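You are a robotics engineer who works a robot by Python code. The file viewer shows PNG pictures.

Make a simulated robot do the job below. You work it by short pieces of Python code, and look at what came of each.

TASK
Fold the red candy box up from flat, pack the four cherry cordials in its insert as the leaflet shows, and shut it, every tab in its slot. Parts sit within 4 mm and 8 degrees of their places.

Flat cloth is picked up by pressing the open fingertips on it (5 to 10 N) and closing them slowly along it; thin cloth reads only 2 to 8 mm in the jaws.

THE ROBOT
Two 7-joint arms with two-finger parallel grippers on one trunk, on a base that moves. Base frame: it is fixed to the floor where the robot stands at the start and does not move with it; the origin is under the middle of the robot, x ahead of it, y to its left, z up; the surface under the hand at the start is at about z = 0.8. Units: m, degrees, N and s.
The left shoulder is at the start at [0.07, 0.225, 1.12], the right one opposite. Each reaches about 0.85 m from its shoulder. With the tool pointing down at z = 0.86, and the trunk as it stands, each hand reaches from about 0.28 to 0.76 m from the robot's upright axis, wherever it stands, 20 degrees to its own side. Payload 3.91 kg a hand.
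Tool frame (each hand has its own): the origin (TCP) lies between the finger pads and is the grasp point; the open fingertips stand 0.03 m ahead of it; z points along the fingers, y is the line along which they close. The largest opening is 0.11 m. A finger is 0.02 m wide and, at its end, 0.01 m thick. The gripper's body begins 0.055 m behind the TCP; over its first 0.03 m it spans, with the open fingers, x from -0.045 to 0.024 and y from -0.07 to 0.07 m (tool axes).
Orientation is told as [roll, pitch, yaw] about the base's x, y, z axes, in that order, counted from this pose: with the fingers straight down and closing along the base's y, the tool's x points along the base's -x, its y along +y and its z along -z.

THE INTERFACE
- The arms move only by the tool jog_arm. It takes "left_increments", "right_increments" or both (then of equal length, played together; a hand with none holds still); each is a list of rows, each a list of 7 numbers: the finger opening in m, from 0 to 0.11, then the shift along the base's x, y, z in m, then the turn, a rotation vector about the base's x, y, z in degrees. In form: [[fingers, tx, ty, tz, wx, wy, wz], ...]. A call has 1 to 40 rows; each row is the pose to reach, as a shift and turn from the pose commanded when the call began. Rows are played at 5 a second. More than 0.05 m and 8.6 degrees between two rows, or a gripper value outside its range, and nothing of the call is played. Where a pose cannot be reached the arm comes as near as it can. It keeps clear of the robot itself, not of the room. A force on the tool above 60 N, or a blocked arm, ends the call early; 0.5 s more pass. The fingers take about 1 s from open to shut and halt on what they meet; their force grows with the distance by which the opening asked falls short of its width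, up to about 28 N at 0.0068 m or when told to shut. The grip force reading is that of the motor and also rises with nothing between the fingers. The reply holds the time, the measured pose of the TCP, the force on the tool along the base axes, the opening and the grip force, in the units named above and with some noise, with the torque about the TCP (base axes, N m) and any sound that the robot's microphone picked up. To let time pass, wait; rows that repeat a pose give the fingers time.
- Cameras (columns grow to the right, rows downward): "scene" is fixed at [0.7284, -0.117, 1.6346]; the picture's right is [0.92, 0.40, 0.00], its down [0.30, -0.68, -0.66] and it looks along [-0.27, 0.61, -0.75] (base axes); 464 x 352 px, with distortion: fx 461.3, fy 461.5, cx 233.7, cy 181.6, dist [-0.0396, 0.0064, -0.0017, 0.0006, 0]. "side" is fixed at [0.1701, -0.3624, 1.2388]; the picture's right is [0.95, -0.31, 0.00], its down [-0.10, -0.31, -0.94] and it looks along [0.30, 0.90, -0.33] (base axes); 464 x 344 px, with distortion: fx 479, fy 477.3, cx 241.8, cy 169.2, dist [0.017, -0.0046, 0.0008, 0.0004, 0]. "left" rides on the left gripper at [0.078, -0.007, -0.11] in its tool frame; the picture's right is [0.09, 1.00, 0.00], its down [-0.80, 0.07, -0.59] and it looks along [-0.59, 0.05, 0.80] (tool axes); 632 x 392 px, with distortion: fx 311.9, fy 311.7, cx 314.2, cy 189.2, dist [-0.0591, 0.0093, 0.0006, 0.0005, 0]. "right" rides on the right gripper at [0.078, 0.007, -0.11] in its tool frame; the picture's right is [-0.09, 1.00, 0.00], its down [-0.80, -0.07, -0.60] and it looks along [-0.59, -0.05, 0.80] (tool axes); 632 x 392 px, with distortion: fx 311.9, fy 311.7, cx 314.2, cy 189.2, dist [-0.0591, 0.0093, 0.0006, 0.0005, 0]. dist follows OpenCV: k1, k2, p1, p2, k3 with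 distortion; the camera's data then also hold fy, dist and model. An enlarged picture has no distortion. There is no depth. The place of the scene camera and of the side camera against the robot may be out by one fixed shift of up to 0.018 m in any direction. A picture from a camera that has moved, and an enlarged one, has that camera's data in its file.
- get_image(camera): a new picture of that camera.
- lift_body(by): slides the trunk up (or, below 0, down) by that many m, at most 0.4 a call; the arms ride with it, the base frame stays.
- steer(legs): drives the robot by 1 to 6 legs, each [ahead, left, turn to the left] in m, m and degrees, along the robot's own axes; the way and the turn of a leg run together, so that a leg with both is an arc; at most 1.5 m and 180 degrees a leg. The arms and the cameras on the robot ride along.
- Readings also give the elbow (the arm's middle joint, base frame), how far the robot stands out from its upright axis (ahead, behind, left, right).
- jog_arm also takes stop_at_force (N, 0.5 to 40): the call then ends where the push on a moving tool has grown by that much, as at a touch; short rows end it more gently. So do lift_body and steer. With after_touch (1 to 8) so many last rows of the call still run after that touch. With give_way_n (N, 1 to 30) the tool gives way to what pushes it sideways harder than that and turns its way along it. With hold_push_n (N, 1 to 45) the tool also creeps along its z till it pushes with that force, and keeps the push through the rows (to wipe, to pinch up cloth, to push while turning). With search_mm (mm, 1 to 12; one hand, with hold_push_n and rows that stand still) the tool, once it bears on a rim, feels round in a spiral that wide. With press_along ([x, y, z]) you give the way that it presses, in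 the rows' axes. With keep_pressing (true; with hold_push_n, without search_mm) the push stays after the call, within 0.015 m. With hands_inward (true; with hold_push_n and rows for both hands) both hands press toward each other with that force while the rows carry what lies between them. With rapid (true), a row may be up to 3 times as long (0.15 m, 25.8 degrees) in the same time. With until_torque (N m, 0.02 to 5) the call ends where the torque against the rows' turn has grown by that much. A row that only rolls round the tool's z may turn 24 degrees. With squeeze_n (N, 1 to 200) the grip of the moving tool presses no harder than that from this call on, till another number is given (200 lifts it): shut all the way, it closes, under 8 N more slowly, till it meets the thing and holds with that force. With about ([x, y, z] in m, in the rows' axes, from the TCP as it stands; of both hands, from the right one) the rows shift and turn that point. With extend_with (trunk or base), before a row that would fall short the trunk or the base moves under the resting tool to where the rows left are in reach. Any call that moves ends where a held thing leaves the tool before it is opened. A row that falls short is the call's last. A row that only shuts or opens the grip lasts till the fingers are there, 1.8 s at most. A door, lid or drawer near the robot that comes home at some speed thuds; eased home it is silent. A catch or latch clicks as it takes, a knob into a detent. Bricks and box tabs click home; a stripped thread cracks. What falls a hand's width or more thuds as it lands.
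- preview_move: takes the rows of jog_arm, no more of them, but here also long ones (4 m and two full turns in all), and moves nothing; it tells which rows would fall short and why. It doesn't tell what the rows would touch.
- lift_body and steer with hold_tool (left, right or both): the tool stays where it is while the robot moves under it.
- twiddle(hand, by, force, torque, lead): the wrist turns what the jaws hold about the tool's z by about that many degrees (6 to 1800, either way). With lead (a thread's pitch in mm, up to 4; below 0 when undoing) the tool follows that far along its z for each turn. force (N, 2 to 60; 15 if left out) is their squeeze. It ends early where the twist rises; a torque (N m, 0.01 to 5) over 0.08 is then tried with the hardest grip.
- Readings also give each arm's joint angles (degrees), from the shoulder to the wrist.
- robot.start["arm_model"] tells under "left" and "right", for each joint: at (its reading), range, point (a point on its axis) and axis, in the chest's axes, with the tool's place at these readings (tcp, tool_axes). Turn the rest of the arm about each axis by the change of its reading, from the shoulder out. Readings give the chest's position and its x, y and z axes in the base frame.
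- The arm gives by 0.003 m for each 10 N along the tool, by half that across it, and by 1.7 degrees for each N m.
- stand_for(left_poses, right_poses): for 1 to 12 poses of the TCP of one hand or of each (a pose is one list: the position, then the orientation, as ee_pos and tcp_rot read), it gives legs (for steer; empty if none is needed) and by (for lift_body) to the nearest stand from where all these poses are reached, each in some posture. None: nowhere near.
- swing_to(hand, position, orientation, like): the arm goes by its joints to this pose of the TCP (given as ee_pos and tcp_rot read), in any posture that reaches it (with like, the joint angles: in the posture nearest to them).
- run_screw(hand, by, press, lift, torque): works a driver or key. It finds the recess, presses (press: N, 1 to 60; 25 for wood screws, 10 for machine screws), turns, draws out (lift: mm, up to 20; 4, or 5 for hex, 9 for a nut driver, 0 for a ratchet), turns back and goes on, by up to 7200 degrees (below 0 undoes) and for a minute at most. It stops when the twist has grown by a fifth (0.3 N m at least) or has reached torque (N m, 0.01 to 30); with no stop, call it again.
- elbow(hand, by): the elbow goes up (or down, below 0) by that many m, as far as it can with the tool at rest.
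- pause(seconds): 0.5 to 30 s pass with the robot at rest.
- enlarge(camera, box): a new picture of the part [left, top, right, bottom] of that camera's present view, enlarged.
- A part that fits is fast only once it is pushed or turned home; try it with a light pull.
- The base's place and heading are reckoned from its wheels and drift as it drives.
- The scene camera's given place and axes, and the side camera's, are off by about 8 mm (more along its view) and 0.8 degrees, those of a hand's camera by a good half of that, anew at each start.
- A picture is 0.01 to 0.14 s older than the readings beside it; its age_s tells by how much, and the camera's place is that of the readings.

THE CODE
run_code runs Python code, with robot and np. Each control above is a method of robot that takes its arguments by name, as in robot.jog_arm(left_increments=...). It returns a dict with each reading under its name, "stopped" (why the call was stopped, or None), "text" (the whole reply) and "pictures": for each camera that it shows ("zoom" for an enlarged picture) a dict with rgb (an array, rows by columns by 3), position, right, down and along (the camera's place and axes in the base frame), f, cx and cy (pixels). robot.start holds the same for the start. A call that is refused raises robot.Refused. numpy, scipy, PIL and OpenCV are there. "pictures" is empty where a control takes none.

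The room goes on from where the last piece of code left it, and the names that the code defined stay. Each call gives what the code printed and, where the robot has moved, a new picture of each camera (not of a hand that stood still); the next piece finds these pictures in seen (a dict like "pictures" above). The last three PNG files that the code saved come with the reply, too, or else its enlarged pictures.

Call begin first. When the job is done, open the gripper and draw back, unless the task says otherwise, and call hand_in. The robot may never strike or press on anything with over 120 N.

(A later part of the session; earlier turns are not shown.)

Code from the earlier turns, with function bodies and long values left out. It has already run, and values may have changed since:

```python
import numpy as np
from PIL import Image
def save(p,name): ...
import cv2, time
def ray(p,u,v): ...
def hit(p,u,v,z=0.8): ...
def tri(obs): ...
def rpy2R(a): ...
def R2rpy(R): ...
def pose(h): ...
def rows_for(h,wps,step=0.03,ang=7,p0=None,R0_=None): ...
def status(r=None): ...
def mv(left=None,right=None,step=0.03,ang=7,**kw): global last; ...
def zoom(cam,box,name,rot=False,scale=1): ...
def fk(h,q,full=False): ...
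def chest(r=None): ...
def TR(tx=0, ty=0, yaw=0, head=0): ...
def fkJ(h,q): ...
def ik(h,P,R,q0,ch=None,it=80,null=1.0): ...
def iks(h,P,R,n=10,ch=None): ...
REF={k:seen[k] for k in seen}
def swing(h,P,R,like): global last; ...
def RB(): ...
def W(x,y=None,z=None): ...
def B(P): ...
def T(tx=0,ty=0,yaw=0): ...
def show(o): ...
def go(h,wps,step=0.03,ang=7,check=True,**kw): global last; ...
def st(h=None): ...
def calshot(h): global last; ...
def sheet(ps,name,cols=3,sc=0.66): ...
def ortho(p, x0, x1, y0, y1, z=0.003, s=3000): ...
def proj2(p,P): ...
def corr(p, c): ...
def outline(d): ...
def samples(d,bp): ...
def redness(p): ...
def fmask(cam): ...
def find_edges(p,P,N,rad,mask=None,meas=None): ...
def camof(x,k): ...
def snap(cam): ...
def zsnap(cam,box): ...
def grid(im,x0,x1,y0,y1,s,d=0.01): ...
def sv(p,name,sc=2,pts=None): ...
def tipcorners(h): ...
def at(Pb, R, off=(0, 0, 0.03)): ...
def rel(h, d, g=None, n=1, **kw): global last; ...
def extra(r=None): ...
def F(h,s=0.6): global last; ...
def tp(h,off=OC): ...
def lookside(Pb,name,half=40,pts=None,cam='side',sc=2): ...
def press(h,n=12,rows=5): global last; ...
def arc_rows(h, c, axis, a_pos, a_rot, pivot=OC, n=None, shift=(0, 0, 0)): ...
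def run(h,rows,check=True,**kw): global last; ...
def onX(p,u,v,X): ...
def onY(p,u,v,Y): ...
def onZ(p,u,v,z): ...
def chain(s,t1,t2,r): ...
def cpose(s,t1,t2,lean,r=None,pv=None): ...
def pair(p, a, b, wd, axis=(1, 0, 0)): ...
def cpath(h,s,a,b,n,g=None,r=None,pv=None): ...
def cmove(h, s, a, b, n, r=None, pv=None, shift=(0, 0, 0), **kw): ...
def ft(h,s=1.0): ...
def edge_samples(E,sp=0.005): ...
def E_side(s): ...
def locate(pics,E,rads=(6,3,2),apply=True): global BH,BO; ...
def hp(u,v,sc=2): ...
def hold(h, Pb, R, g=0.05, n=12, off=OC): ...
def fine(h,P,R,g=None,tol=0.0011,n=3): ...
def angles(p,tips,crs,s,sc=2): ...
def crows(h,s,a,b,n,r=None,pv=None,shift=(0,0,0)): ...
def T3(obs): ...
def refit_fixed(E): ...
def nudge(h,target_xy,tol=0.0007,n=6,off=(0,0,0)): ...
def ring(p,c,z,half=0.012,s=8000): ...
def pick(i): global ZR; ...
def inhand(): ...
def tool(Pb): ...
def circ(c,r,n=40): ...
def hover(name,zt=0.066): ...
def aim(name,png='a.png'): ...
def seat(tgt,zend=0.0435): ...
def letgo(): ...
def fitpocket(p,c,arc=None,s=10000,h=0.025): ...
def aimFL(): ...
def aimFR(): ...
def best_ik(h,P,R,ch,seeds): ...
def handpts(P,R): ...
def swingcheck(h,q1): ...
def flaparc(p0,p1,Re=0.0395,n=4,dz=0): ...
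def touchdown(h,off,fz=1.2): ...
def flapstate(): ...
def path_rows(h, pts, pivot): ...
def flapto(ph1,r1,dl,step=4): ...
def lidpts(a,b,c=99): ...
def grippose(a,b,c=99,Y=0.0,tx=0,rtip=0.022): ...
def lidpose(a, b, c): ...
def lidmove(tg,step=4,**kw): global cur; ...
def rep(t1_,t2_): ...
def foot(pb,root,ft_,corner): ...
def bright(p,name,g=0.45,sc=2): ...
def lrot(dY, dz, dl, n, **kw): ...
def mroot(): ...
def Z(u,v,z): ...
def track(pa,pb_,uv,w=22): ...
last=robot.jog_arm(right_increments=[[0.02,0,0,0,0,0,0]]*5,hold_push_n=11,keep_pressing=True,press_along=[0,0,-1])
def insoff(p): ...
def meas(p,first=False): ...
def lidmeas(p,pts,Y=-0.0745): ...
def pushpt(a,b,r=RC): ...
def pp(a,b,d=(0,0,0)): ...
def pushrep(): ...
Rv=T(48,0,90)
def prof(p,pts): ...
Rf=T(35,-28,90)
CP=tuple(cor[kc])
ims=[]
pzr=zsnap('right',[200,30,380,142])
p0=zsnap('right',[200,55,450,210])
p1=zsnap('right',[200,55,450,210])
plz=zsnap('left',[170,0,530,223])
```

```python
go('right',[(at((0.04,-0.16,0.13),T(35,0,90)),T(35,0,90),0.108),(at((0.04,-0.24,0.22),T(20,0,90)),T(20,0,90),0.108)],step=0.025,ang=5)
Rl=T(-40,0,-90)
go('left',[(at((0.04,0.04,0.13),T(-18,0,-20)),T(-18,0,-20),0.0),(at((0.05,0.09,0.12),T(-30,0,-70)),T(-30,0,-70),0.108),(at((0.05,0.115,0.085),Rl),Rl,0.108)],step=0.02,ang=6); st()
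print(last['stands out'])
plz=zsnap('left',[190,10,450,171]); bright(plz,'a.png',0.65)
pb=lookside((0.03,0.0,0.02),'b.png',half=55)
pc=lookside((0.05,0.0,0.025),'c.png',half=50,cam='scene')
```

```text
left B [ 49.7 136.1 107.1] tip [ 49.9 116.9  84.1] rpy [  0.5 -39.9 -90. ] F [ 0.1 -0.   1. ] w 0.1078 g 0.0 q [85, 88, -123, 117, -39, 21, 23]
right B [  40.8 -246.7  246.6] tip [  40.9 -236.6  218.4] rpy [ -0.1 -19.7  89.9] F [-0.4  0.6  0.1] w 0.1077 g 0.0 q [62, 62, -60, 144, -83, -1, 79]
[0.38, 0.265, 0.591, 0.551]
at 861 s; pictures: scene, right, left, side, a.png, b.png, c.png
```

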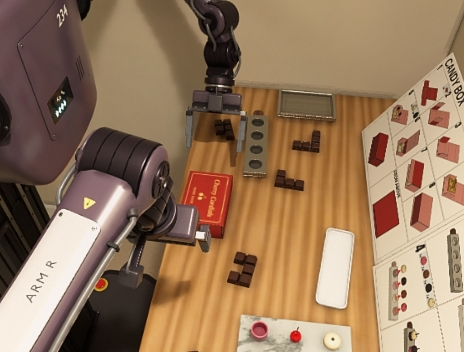

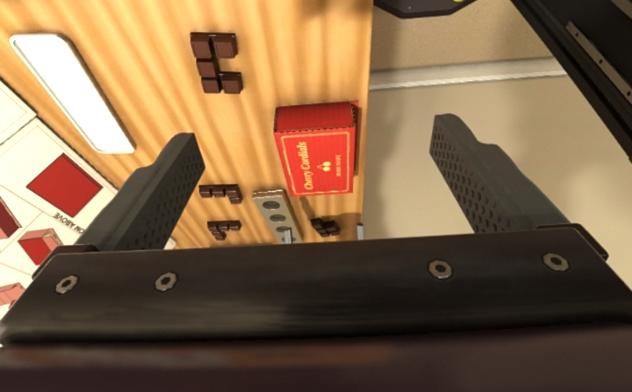

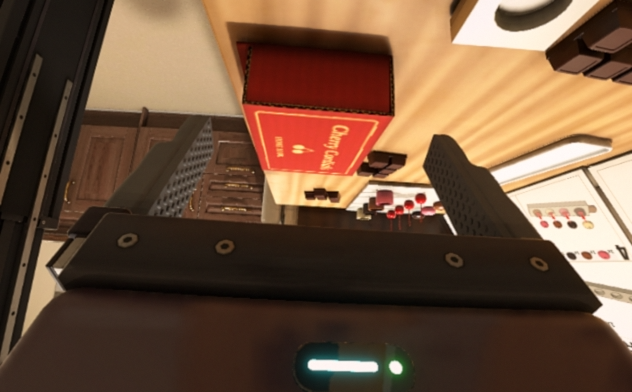

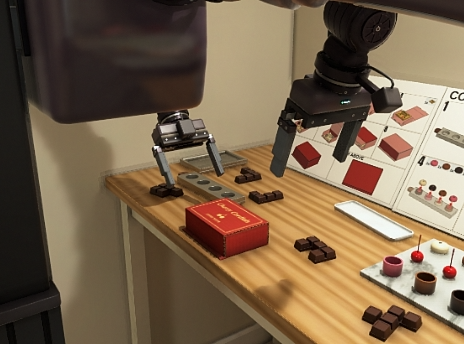

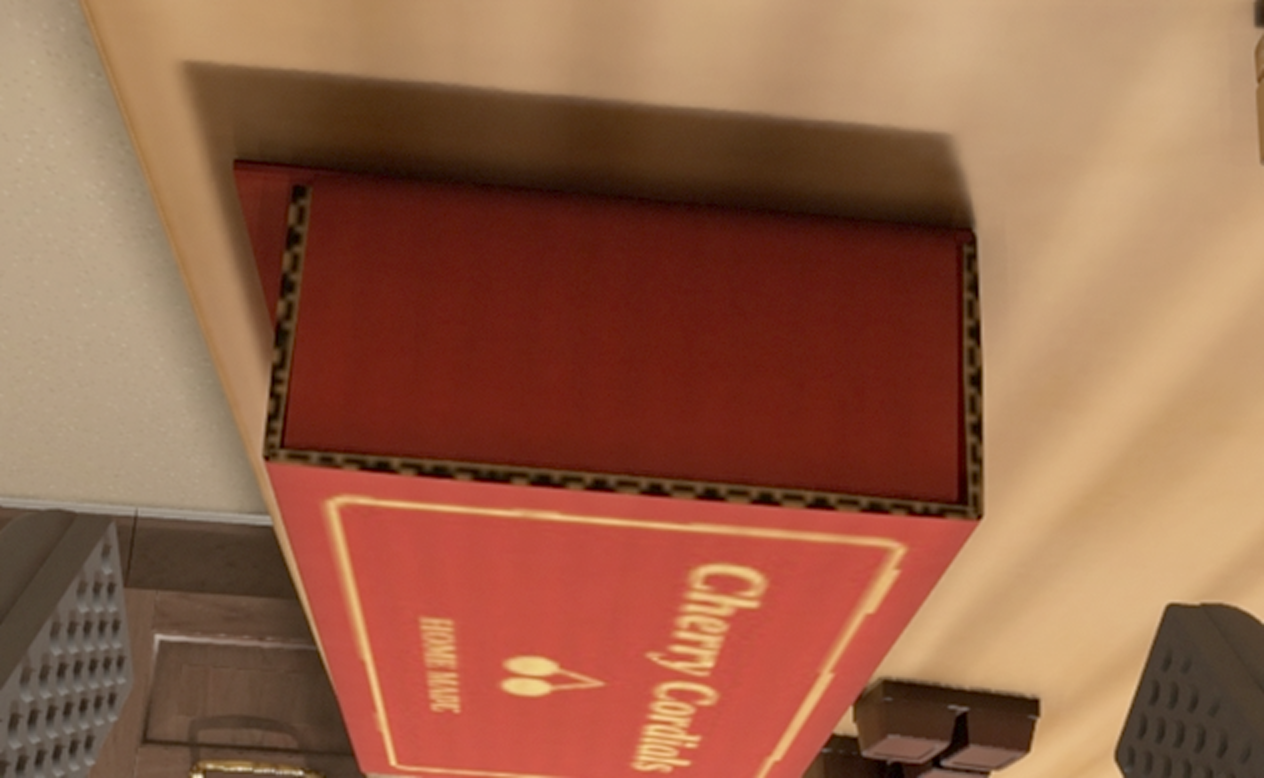

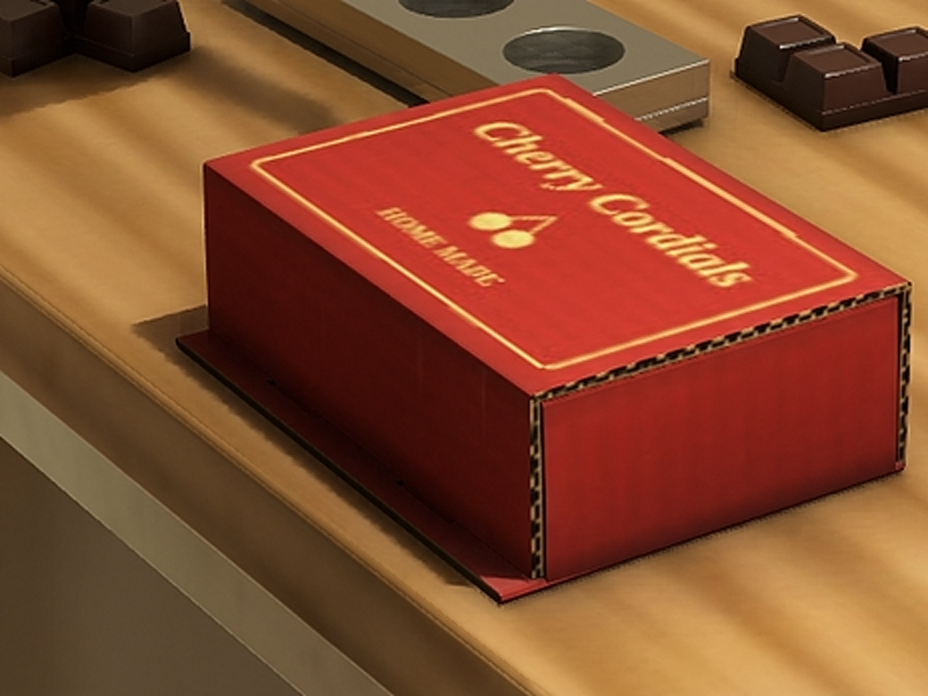

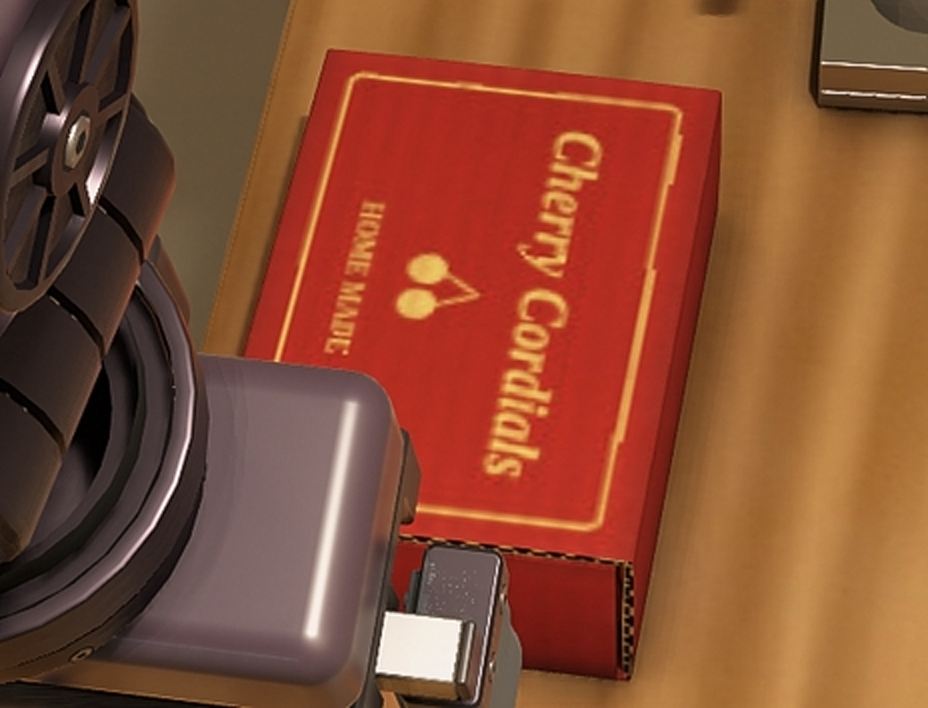

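```python
go('left',[(at((0.09,0.09,0.12),T(-22,0,-90)),T(-22,0,-90),0.108),(at((0.17,0.08,0.21),T(-8,0,-90)),T(-8,0,-90),0.108)],step=0.02,ang=5); print(last['stands out'])
go('right',[(at((0.12,-0.30,0.22),T(15,0,90)),T(15,0,90),0.108)],step=0.025,ang=5)
last=robot.pause(seconds=30); extra(); st()
pb=lookside((0.04,0.0,0.02),'a.png',half=60)
pc=lookside((0.05,0.0,0.025),'b.png',half=50,cam='scene')
now={c:robot.get_image(camera=c)['pictures'][c]['rgb'] for c in('scene','side')}
Image.fromarray(np.vstack([np.hstack([REF[c]['rgb'],now[c]]) for c in('scene','side')]).astype(np.uint8)).save('c.png')
```

```text
[0.5, 0.265, 0.535, 0.552]
left B [170.7  81.8 240.8] tip [170.6  77.5 211.1] rpy [ -0.2  -8.2 -90.1] F [ 0.6 -0.5 -0.2] w 0.1078 g 0.0 q [108, 56, -111, 116, -73, 11, 59]
right B [ 118.2 -307.2  247.7] tip [ 118.1 -299.5  218.7] rpy [ -0.  -15.   90.3] F [0.6 1.2 0.5] w 0.1077 g 0.1 q [79, 66, -76, 128, -82, 5, 64]
at 895 s; pictures: scene, right, left, side, a.png, b.png, c.png
```

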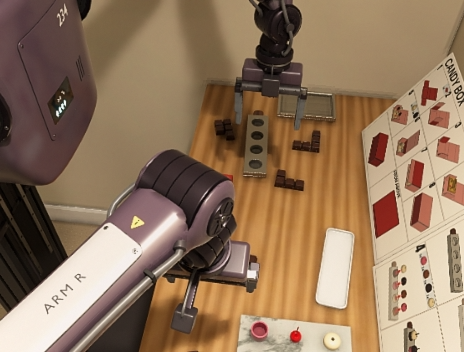

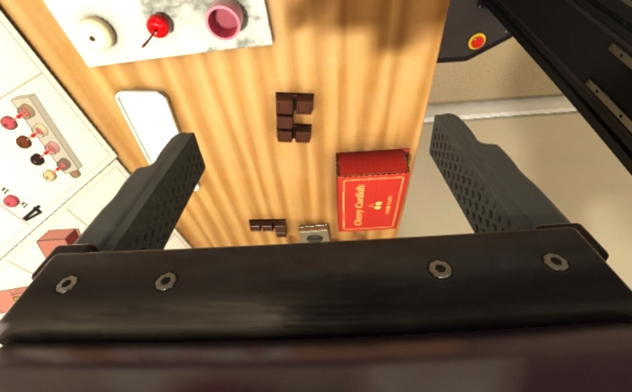

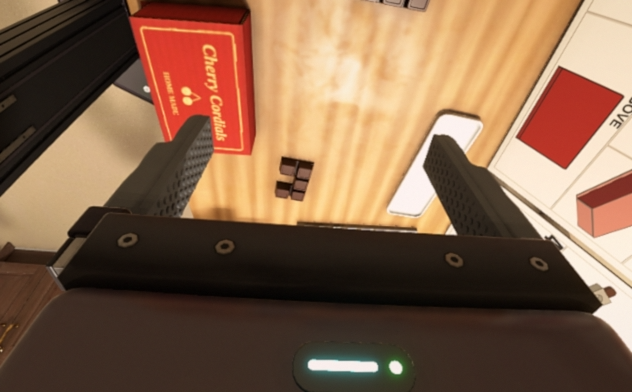

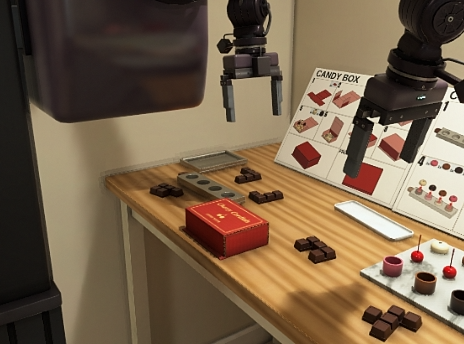

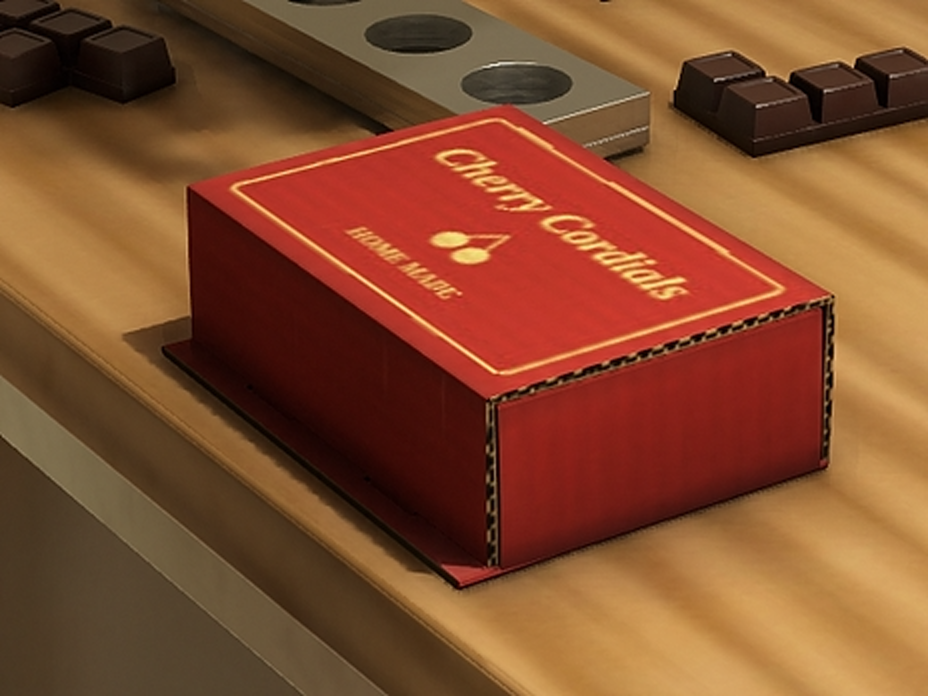

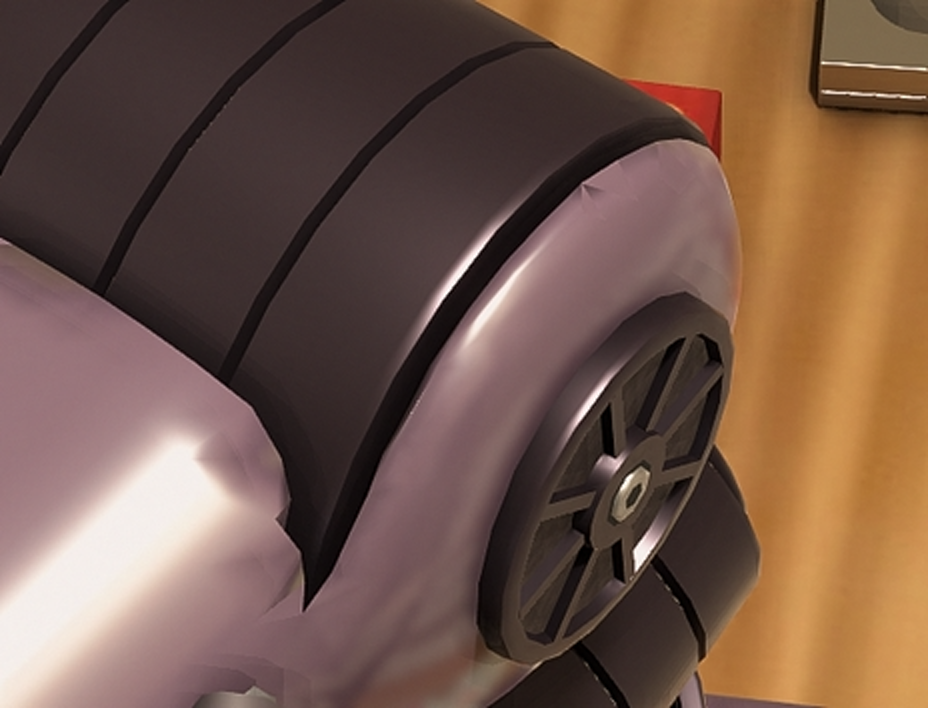

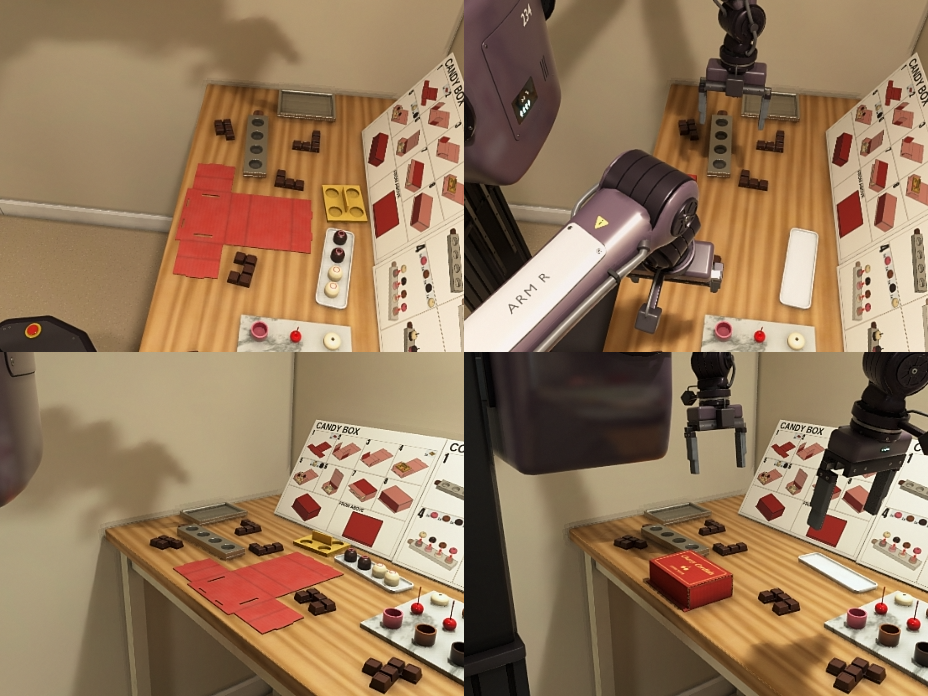

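```python
p=zsnap('left',[100,0,300,124]); bright(p,'a.png',0.7)
p=zsnap('right',[300,135,460,234]); bright(p,'b.png',0.7)
```

```text
at 895 s; pictures: a.png, b.png
```

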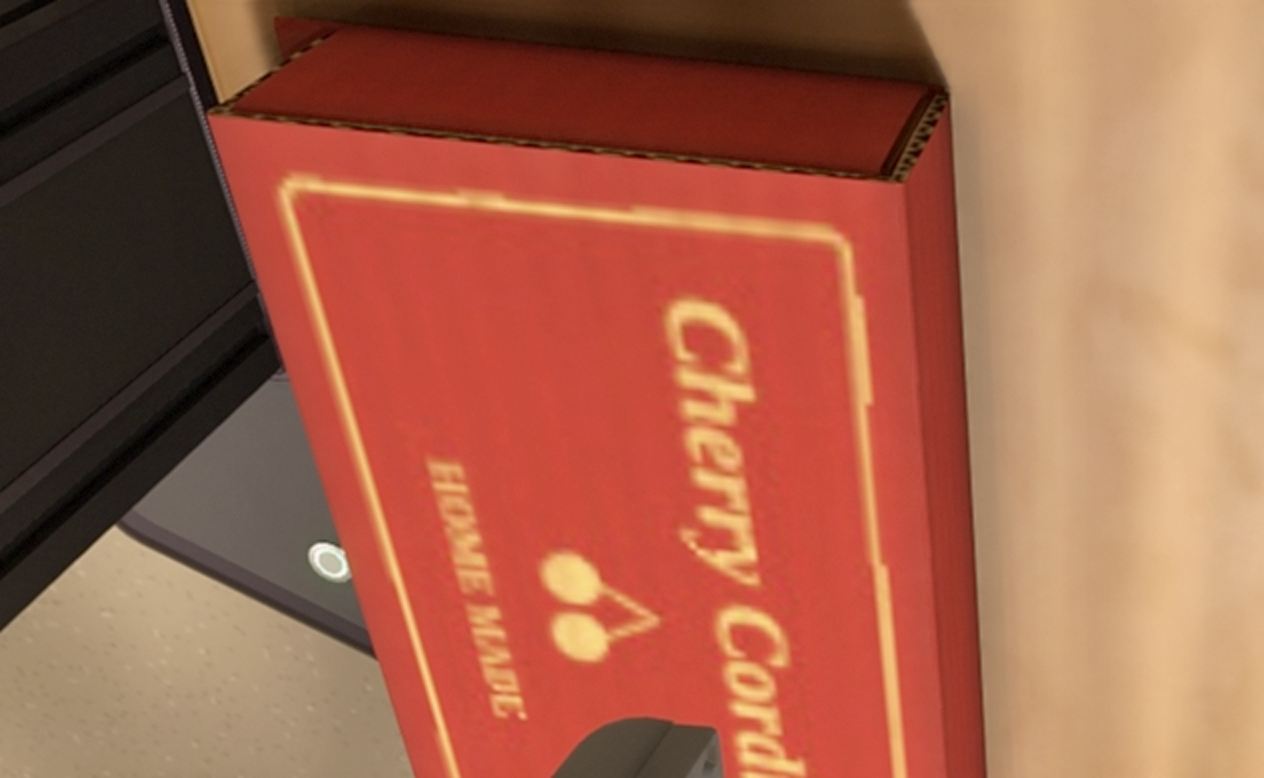

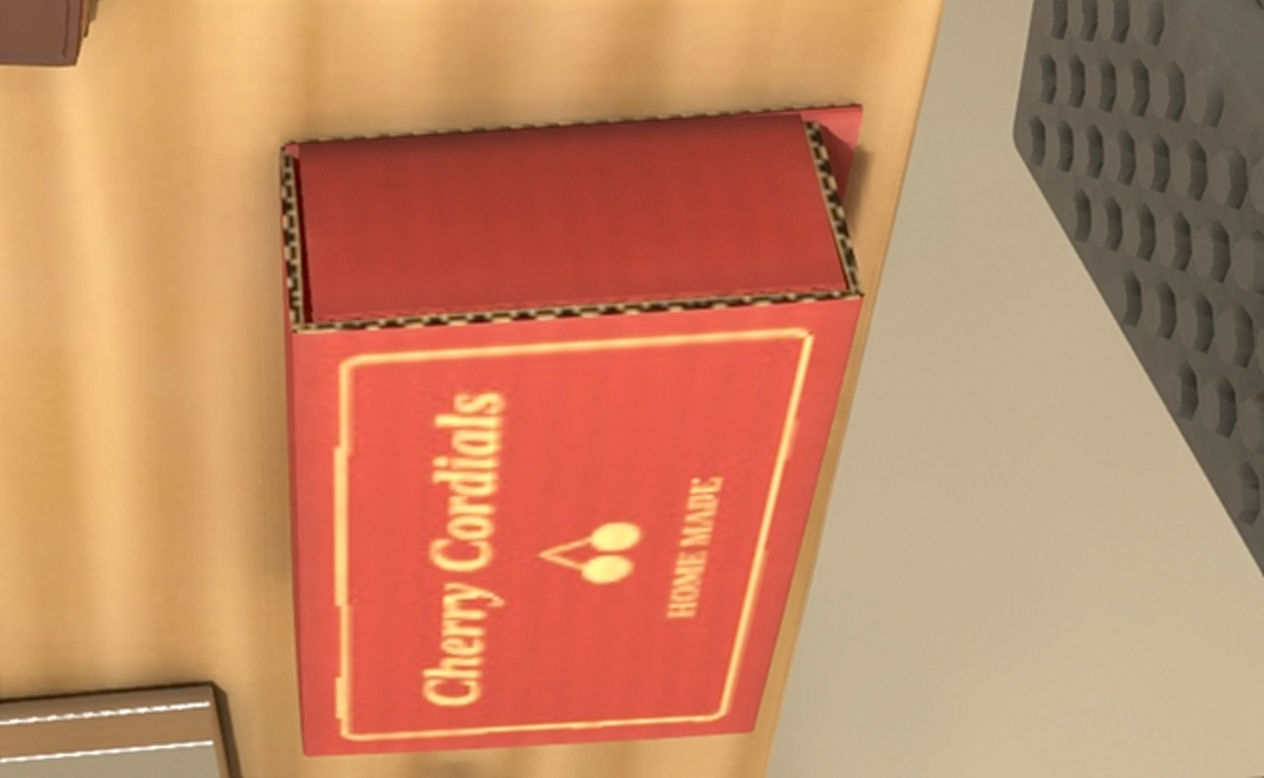

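Request:
hand_in()

```text
Handed in.
```

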